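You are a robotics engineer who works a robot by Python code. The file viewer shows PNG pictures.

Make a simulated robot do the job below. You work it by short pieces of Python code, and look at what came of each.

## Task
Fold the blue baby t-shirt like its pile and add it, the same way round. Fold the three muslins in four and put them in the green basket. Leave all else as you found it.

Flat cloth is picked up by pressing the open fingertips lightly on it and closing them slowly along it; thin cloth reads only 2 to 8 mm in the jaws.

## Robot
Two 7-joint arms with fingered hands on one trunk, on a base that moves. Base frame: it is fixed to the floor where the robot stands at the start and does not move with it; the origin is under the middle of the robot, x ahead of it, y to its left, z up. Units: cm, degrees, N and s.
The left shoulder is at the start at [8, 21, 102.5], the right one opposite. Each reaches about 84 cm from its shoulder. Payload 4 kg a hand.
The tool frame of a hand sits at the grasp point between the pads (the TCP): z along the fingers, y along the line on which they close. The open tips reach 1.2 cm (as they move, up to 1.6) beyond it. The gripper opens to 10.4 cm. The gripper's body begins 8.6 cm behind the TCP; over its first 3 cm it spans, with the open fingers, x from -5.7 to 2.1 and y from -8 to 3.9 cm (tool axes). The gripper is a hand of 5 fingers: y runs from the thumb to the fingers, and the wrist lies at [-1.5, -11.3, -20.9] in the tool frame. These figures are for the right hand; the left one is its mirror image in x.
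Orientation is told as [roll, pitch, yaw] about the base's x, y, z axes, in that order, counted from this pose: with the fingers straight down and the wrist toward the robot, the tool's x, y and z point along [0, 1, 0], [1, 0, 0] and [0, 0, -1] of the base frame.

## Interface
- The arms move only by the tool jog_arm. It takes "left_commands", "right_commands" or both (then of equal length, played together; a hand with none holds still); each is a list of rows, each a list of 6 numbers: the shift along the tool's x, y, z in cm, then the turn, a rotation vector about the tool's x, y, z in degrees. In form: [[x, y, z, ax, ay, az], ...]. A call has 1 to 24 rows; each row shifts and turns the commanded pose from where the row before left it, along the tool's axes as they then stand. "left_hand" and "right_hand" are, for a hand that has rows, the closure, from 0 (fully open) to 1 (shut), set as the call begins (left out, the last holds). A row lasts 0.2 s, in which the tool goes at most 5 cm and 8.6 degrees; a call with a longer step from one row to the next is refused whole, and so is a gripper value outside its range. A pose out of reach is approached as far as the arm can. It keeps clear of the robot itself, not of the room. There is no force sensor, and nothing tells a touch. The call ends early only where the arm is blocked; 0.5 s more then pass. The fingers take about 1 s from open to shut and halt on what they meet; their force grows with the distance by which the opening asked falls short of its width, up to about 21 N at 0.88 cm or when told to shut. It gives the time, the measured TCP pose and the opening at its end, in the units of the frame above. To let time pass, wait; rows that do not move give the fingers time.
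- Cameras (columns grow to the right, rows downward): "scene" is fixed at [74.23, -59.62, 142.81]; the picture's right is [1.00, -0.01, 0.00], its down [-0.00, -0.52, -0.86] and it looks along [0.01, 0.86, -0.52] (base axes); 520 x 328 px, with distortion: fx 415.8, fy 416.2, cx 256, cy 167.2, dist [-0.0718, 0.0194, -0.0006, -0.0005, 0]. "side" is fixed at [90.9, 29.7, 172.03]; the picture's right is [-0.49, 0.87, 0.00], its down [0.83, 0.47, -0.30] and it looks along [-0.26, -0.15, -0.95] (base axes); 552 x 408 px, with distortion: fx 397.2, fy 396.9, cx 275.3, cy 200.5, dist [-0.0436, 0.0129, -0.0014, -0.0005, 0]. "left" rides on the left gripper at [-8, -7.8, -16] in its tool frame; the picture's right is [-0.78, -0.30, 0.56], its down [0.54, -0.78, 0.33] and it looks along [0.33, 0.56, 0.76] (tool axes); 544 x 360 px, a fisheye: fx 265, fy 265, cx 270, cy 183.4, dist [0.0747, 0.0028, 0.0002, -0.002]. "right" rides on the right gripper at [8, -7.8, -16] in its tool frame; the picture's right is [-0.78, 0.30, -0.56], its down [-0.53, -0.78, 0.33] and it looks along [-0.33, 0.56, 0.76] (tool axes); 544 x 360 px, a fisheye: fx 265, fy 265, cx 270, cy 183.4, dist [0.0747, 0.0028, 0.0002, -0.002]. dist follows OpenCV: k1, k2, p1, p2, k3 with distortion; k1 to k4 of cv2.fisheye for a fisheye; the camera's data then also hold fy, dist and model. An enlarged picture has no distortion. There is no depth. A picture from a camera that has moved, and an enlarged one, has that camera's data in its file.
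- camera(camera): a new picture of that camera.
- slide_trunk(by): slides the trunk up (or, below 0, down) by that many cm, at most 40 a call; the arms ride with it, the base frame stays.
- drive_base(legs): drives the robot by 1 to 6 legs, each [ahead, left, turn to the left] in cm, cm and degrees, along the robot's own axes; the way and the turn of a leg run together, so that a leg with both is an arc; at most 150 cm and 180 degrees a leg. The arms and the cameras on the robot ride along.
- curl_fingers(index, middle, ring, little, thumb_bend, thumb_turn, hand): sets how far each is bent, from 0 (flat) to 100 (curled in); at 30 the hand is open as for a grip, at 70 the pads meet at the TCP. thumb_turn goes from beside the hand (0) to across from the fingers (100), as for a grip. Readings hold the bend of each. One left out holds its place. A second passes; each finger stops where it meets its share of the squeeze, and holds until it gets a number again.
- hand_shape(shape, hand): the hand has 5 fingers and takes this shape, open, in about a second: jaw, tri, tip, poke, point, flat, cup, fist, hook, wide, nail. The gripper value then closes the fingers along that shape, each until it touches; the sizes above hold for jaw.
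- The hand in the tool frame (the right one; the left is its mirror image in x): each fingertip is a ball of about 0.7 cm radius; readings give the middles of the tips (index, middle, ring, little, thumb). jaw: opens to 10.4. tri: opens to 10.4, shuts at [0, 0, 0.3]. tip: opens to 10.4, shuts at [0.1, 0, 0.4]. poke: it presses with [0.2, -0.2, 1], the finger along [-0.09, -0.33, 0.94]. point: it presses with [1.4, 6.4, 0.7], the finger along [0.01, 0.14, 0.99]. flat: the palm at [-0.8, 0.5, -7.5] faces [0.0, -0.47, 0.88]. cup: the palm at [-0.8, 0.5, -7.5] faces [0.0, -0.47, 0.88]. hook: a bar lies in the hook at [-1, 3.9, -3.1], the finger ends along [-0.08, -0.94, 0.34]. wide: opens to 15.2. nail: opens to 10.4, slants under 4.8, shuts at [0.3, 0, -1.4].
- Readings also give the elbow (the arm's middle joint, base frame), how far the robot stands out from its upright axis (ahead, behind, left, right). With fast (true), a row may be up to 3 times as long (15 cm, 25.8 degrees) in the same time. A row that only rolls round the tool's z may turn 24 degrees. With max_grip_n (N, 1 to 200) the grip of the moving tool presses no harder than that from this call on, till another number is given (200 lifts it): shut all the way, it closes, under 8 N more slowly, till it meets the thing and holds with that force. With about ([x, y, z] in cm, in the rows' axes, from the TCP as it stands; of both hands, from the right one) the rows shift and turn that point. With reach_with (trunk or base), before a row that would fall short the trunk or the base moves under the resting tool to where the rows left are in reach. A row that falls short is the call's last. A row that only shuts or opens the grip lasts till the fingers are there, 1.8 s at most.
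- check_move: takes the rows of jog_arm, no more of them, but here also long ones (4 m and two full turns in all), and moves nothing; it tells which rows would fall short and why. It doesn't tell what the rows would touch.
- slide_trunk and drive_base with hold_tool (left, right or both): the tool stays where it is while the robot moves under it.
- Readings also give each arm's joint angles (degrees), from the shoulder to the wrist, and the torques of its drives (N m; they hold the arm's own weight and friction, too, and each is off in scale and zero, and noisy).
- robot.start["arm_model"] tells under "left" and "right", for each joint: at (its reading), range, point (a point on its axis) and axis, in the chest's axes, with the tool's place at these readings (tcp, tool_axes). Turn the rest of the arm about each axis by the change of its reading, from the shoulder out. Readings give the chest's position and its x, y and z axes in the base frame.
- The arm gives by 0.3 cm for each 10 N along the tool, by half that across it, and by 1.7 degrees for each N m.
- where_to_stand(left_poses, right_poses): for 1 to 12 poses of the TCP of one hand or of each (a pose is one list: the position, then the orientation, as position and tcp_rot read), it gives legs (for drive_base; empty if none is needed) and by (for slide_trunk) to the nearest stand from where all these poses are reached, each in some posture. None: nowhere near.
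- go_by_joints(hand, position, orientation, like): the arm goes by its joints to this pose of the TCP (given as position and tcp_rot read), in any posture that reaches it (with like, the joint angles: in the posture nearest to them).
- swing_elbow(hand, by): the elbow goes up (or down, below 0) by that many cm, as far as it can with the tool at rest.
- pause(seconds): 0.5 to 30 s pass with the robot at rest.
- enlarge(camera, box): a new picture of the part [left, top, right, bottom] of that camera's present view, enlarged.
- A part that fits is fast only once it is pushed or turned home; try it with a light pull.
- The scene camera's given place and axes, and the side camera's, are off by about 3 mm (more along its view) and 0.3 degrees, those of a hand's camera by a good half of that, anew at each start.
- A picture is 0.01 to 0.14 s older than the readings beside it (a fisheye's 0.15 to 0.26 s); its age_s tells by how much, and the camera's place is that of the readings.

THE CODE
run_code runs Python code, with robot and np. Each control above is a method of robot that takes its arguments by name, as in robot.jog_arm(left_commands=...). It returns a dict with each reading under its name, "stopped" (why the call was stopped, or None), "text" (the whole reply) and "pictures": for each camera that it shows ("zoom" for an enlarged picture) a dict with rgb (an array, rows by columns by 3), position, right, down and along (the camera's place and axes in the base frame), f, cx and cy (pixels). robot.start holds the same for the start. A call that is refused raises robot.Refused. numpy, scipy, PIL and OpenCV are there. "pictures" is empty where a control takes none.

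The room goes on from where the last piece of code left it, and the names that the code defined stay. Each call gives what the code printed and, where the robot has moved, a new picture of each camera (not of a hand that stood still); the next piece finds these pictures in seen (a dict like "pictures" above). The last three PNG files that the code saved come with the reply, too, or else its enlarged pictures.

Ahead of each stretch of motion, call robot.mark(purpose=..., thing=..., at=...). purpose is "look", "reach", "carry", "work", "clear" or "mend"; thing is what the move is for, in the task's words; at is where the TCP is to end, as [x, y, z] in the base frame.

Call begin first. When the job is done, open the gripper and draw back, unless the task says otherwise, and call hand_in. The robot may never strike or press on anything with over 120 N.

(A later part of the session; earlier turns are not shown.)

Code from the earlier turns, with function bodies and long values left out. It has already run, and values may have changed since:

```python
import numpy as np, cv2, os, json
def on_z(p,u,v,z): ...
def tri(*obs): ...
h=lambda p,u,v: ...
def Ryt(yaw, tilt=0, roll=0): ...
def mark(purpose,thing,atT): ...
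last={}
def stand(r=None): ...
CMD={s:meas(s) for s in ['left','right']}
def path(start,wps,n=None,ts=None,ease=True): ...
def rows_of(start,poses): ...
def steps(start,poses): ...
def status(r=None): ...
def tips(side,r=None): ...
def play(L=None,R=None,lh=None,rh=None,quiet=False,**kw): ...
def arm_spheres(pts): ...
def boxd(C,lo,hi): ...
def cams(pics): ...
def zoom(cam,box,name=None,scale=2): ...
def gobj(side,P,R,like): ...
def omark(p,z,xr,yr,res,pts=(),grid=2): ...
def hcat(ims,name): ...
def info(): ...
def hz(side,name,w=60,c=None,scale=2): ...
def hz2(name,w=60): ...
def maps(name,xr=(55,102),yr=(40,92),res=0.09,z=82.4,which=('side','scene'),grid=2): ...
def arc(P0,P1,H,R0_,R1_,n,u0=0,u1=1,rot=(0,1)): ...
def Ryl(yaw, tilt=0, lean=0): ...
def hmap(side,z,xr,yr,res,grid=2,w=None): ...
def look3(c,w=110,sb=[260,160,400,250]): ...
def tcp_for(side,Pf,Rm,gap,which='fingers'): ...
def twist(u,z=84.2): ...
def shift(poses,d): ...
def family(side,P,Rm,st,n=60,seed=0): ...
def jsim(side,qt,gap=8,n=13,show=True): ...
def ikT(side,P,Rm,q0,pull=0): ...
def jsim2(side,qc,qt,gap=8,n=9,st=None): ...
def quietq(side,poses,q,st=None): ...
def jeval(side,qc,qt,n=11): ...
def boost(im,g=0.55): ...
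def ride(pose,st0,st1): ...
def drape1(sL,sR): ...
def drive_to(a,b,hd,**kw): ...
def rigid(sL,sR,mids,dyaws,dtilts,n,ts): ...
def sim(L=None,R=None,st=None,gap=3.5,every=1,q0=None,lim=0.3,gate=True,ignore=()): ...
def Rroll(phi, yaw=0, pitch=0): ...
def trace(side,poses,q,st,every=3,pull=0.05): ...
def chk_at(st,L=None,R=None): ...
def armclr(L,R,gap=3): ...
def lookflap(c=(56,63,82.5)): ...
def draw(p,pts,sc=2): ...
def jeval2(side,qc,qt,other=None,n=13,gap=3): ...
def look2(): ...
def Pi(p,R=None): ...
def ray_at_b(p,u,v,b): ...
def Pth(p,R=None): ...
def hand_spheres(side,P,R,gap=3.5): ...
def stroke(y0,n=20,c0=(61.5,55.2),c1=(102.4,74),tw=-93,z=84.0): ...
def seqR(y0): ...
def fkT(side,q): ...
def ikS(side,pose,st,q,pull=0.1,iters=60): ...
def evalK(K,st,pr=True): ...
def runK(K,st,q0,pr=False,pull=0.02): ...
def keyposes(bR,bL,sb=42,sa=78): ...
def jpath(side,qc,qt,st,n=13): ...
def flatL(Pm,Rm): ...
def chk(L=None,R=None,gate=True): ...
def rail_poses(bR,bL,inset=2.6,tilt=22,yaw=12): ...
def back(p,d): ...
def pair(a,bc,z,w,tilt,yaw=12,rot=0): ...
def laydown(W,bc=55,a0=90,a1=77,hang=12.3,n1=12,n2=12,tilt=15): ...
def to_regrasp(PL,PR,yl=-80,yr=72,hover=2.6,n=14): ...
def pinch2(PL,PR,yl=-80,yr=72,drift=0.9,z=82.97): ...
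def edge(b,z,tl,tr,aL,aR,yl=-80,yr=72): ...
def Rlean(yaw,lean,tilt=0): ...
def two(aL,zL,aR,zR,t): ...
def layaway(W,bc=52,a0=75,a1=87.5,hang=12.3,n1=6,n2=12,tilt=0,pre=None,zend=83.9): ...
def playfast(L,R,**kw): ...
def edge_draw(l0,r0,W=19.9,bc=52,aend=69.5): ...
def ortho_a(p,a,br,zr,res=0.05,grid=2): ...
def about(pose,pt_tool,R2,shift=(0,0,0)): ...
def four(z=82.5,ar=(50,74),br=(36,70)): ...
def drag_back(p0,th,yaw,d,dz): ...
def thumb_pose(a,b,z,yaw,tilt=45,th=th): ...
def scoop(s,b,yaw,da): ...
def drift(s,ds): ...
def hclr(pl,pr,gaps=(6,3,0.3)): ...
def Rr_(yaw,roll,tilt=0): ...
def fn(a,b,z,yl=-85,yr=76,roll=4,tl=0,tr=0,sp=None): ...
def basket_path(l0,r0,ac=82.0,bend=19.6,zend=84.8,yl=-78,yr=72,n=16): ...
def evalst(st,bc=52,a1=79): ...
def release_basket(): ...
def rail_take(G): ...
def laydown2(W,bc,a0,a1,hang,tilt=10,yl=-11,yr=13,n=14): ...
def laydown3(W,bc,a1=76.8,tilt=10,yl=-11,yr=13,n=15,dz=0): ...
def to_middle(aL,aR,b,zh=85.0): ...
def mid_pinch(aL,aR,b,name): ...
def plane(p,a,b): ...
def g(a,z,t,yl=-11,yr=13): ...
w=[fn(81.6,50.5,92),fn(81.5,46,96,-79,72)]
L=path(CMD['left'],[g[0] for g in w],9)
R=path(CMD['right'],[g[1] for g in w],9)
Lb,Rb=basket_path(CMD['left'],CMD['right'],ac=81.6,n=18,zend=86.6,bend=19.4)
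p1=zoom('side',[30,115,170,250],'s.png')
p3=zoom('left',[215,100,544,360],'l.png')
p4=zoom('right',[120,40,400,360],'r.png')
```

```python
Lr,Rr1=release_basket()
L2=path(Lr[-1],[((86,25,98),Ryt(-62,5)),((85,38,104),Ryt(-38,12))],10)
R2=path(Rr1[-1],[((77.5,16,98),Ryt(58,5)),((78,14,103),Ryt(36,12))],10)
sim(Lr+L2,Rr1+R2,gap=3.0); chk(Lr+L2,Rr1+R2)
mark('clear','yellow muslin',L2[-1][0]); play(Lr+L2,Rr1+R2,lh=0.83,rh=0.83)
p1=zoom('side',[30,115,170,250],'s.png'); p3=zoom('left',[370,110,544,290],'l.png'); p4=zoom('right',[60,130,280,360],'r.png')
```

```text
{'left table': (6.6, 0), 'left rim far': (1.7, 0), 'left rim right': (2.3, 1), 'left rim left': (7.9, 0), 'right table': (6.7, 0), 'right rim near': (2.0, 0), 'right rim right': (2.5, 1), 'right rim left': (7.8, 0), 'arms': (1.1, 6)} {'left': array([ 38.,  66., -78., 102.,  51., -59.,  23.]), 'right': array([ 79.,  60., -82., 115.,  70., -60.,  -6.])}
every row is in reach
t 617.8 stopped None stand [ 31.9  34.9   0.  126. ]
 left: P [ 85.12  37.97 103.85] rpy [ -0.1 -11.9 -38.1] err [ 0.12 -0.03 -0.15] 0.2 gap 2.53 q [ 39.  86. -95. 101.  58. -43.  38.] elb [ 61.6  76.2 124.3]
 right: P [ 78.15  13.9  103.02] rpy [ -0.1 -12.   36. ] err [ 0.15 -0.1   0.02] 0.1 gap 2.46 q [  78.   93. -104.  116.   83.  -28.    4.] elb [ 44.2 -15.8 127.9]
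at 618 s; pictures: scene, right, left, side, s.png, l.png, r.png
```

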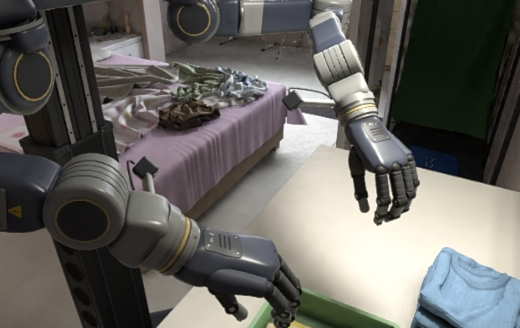

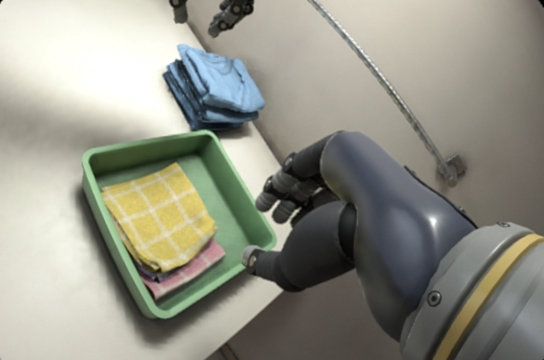

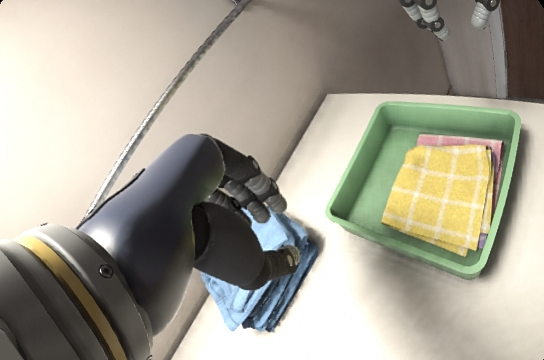

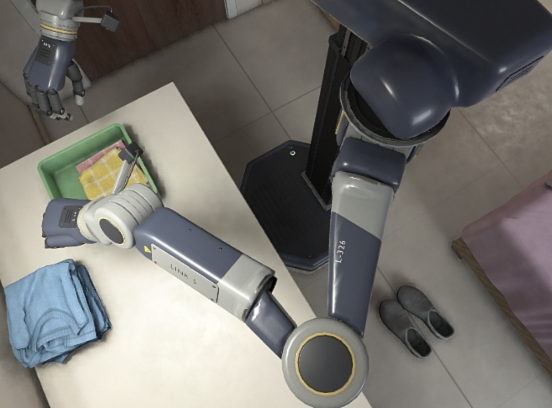

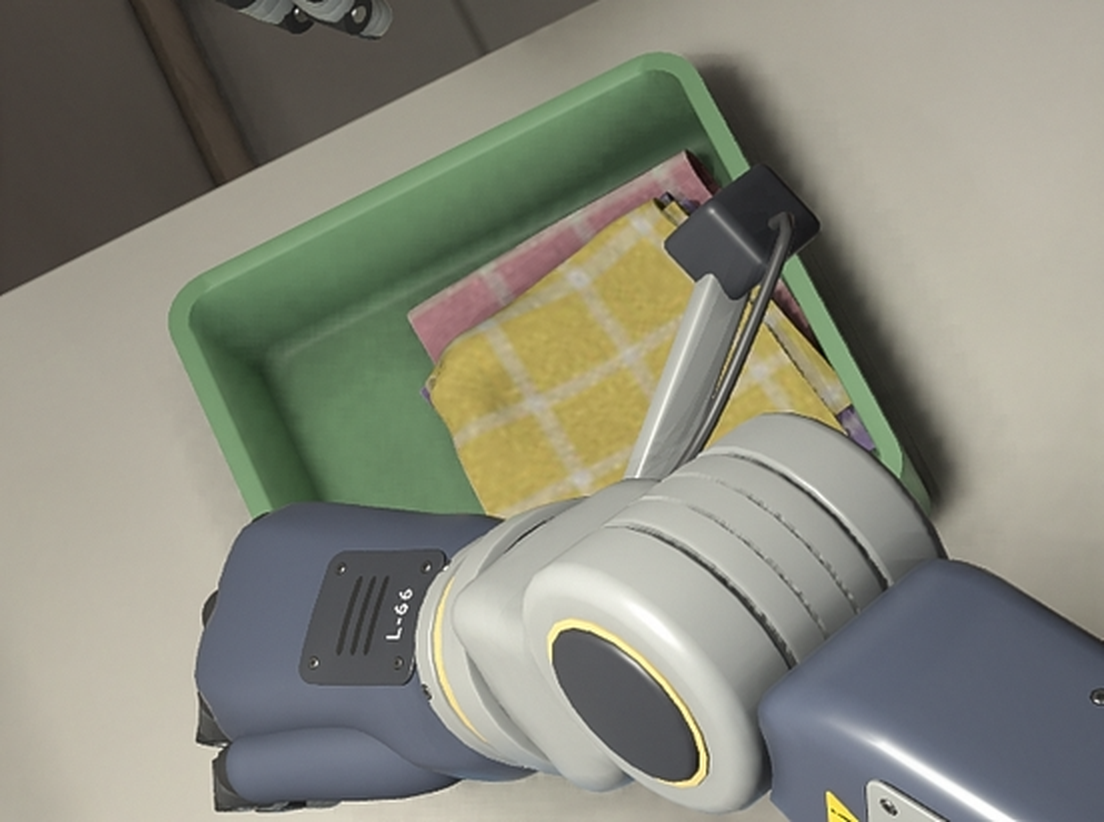

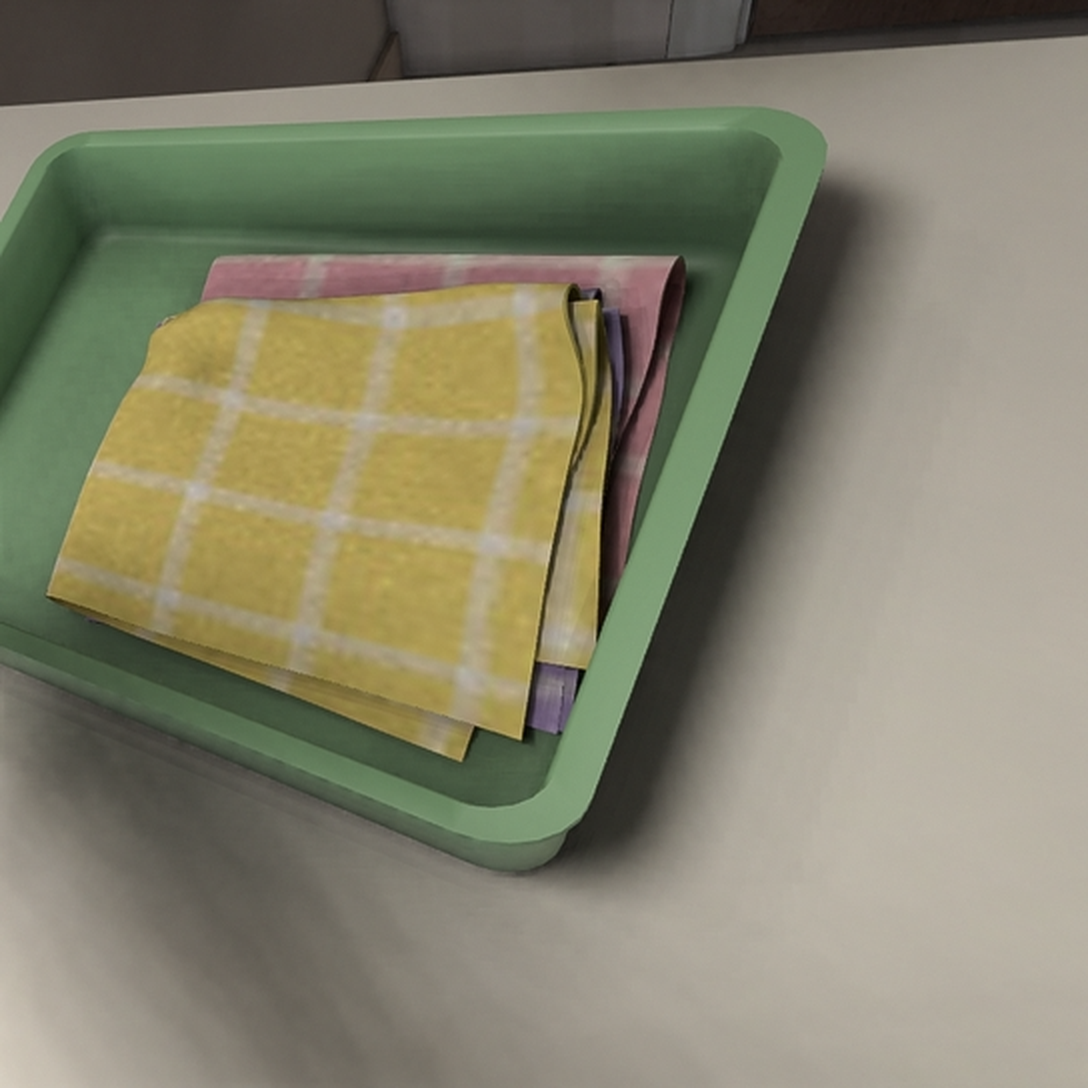

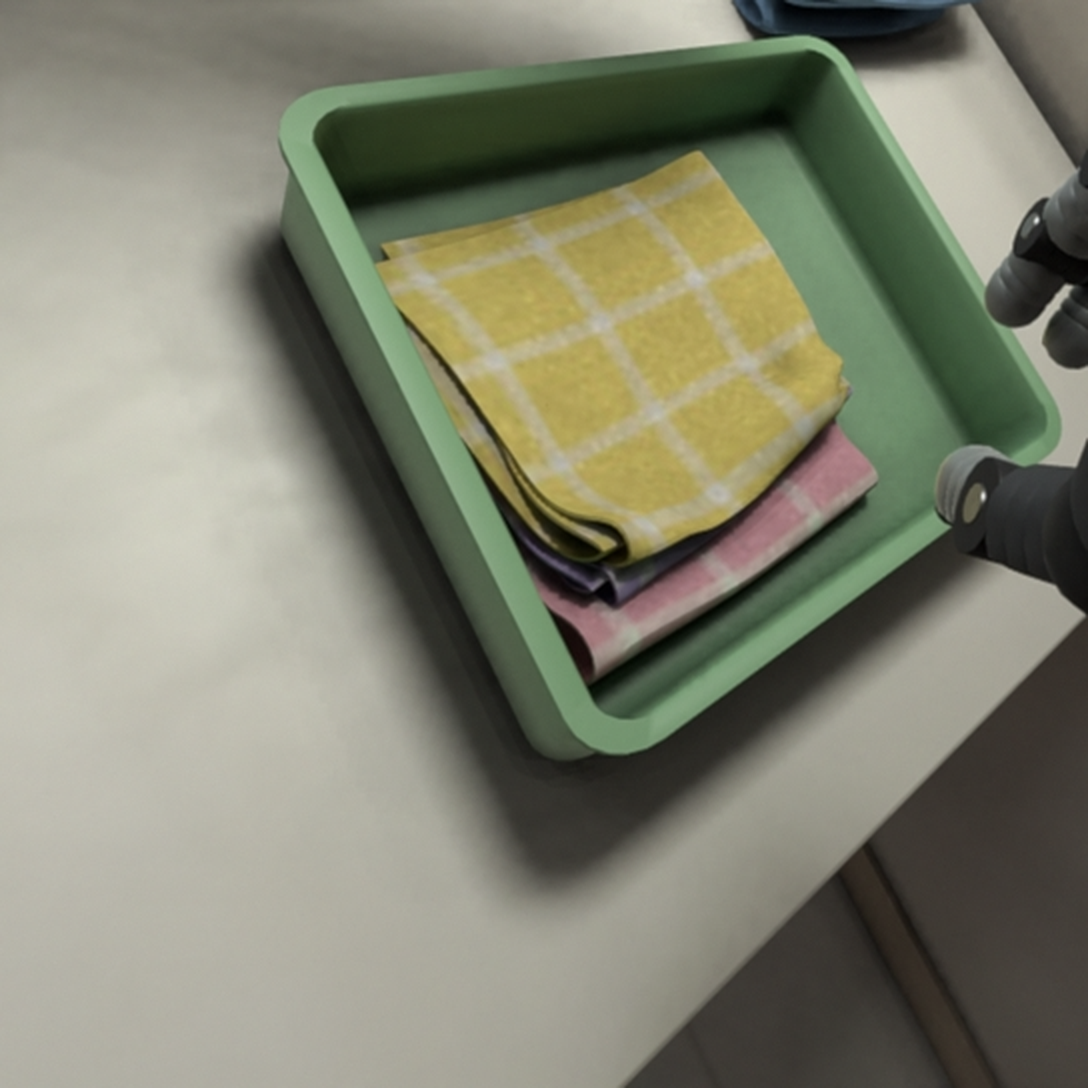

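```python
for n,l,r in (('top corner',(521,740),(378,265)),('2nd corner',(460,761),(383,245)),('fold-side end',(48,597),(700,151)),('fold near',(572,287),(624,540)),('pink far',(215,258),(877,480)),('pink near',(680,258),(592,665))):
    print(n,tri(h(p3,*l),h(p4,*r)))
print('3rd',on_z(*h(p3,588,668),83.8).round(1))
p1=zoom('side',[0,240,140,385],'s.png'); p2=zoom('scene',[400,230,520,328],'c.png'); p5=zoom('right',[150,30,290,145],'r.png')
```

```text
top corner (array([74.5, 28.6, 84.1]), [0.05, 0.05])
2nd corner (array([75.3, 29.6, 83.3]), [0.16, 0.16])
fold-side end (array([86.7, 29.6, 85.4]), [0.07, 0.07])
fold near (array([76.3, 16.5, 87.3]), [0.19, 0.19])
pink far (array([87.2, 14. , 84.2]), [0.15, 0.15])
pink near (array([74.7, 13.9, 85.3]), [0.18, 0.18])
3rd [73.8 26.1 83.8]
at 618 s; pictures: s.png, c.png, r.png
```

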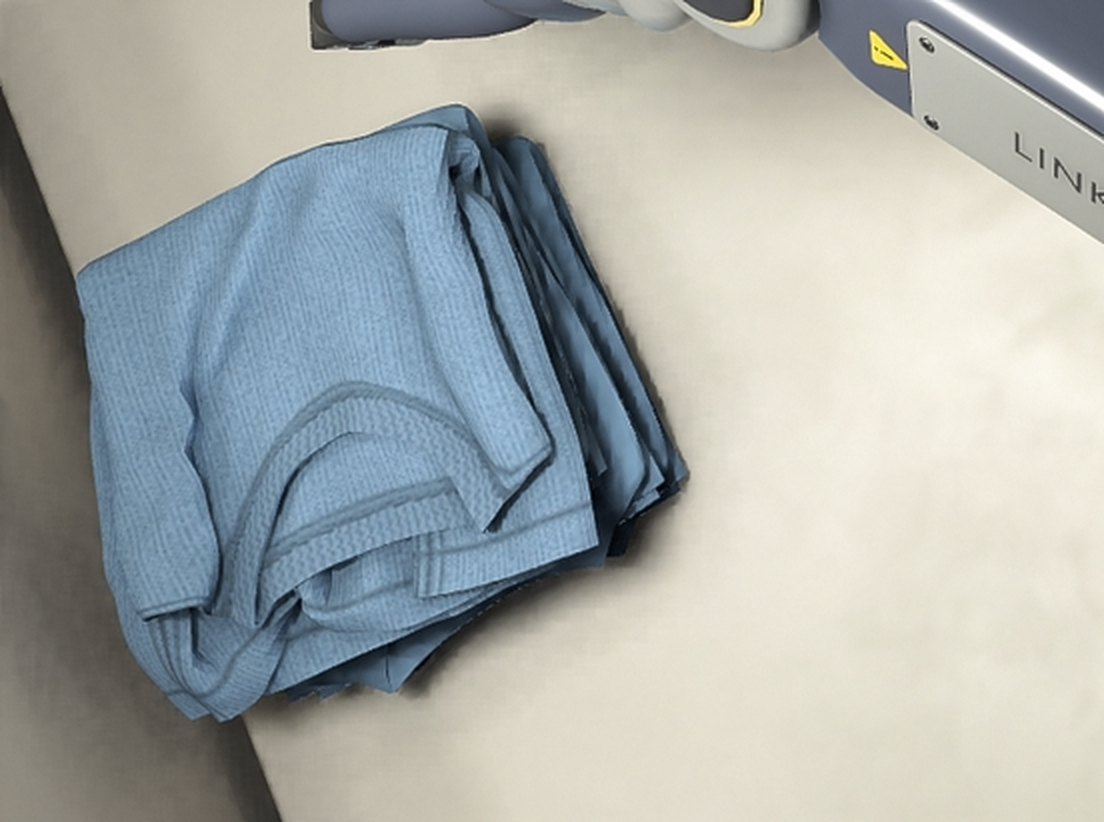

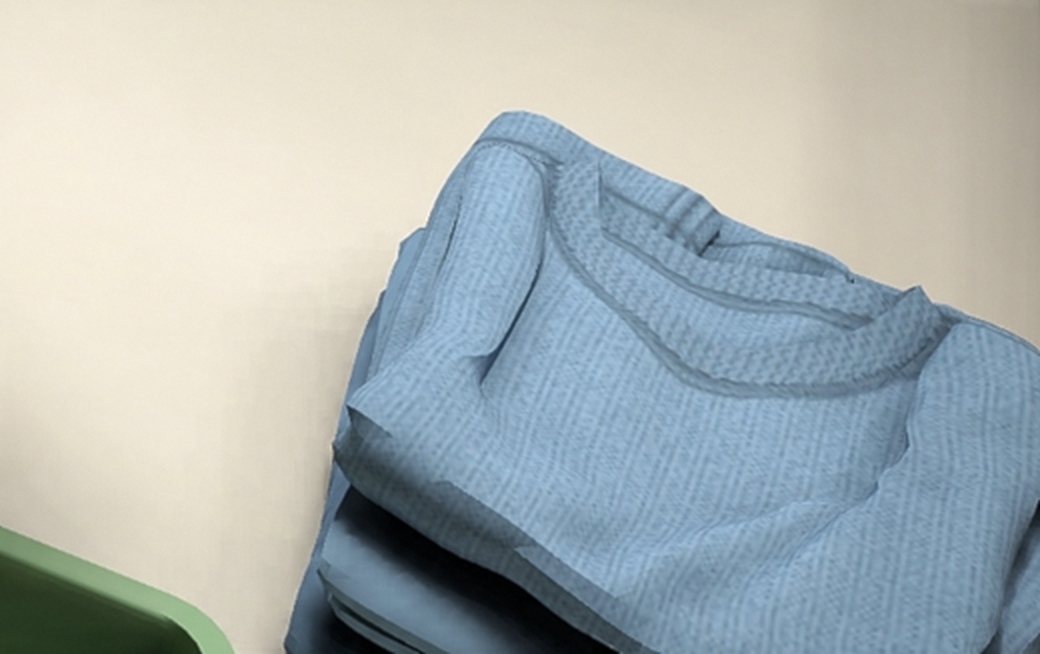

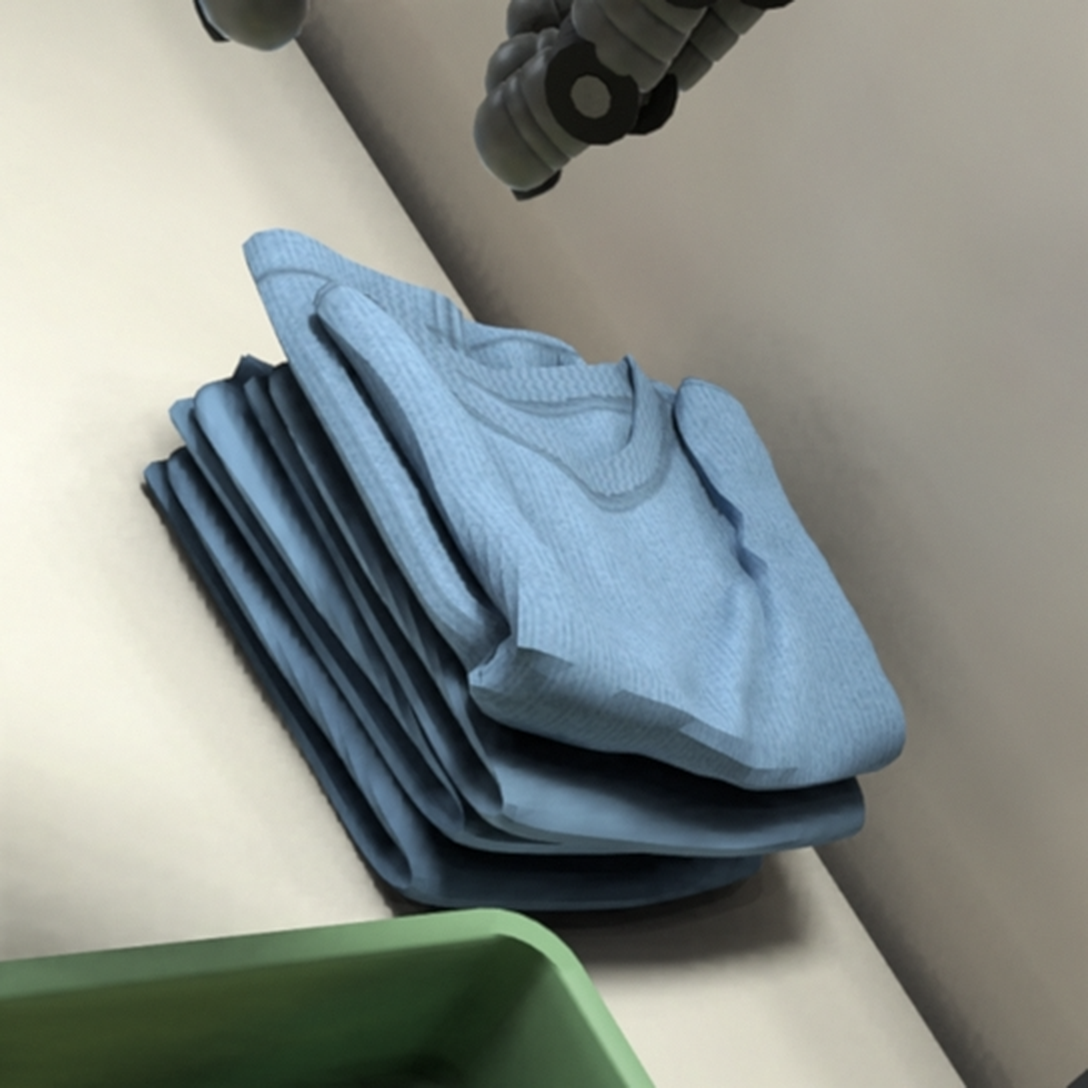

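```python
L=path(CMD['left'],[((75,52,109),Ryt(-22,14))],8); R=path(CMD['right'],[((72,14,109),Ryt(28,14))],8)
sim(L,R,gap=12); chk(L,R)
trace('right',R,np.array(last['right_joint angles']),stand(),3)
mark('clear','yellow muslin',L[-1][0]); play(L,R,lh=0.0,rh=0.0)
p1=zoom('side',[0,100,220,390],'s.png')
```

```text
{'left margin': (16.1, 7), 'right margin': (14.9, 7)} {'left': array([ 75.,  80., -84., 131.,  56., -59.,  39.]), 'right': array([ 90.,  83., -85., 132.,  74., -49.,  18.])}
every row is in reach
   r 0 [ 77.5  14.  103.5] q [  78.   93. -103.  116.   82.  -29.    6.] mg 29 err 0.0 elb [ 44. -16. 128.] wr [ 66.   4. 122.]
   r 3 [ 75.  14. 106.] q [ 84.  93. -98. 124.  77. -33.  15.] mg 23 err 0.0 elb [ 41. -16. 128.] wr [ 62.   4. 124.]
   r 6 [ 72.5  14.  108.5] q [ 89.  94. -92. 131.  76. -37.  21.] mg 16 err 0.0 elb [ 38. -16. 128.] wr [ 59.   5. 126.]
   r 7 [ 72.  14. 109.] q [ 91.  94. -90. 132.  76. -38.  22.] mg 15 err 0.0 elb [ 37. -16. 128.] wr [ 59.   5. 127.]
t 620.0 stopped None stand [ 31.9  34.8   0.  126.1]
 left: P [ 75.07  52.08 108.87] rpy [  0.  -13.9 -22.1] err [ 0.07  0.08 -0.13] 0.1 gap 15.2 q [ 75.  91. -89. 131.  57. -50.  46.] elb [ 45.3  85.1 126.4]
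 right: P [ 71.98  13.89 108.9 ] rpy [ -0.1 -13.9  28. ] err [-0.02 -0.11 -0.1 ] 0.1 gap 15.18 q [ 91. 100. -93. 132.  77. -32.  24.] elb [ 37.  -15.6 131.4]
at 620 s; pictures: scene, right, left, side, s.png
```

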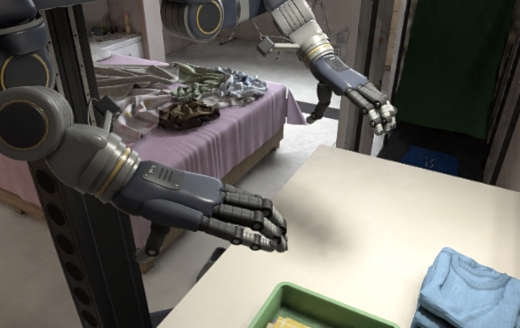

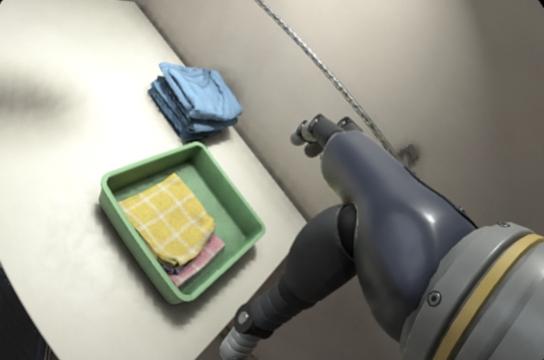

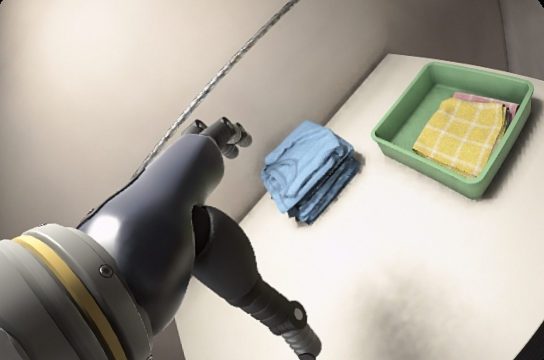

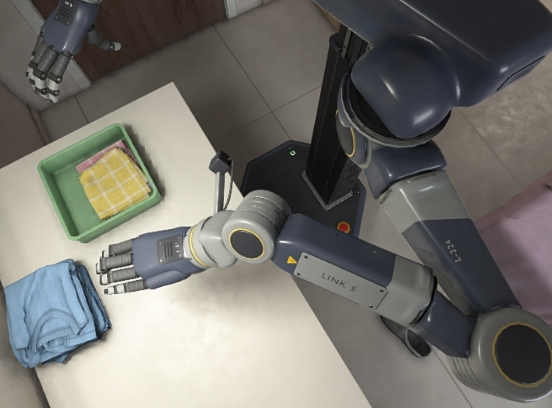

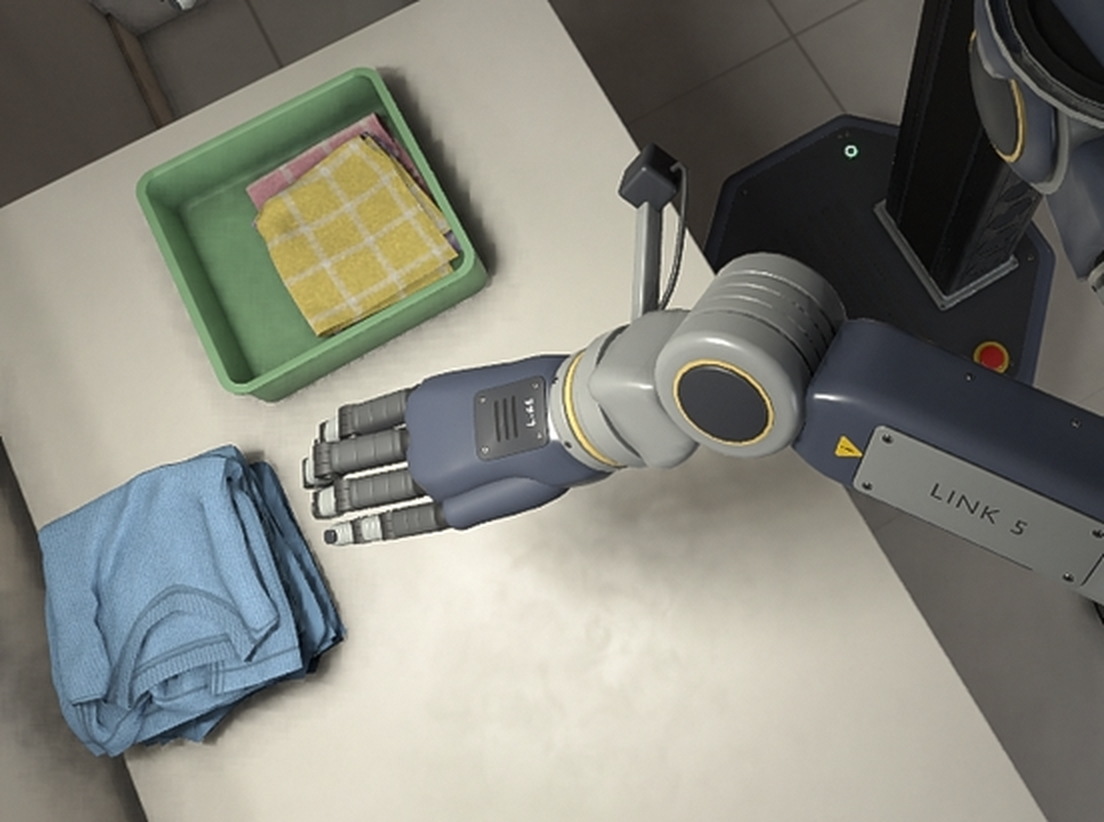

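Request:
hand_in()

```text
Handed in.
```

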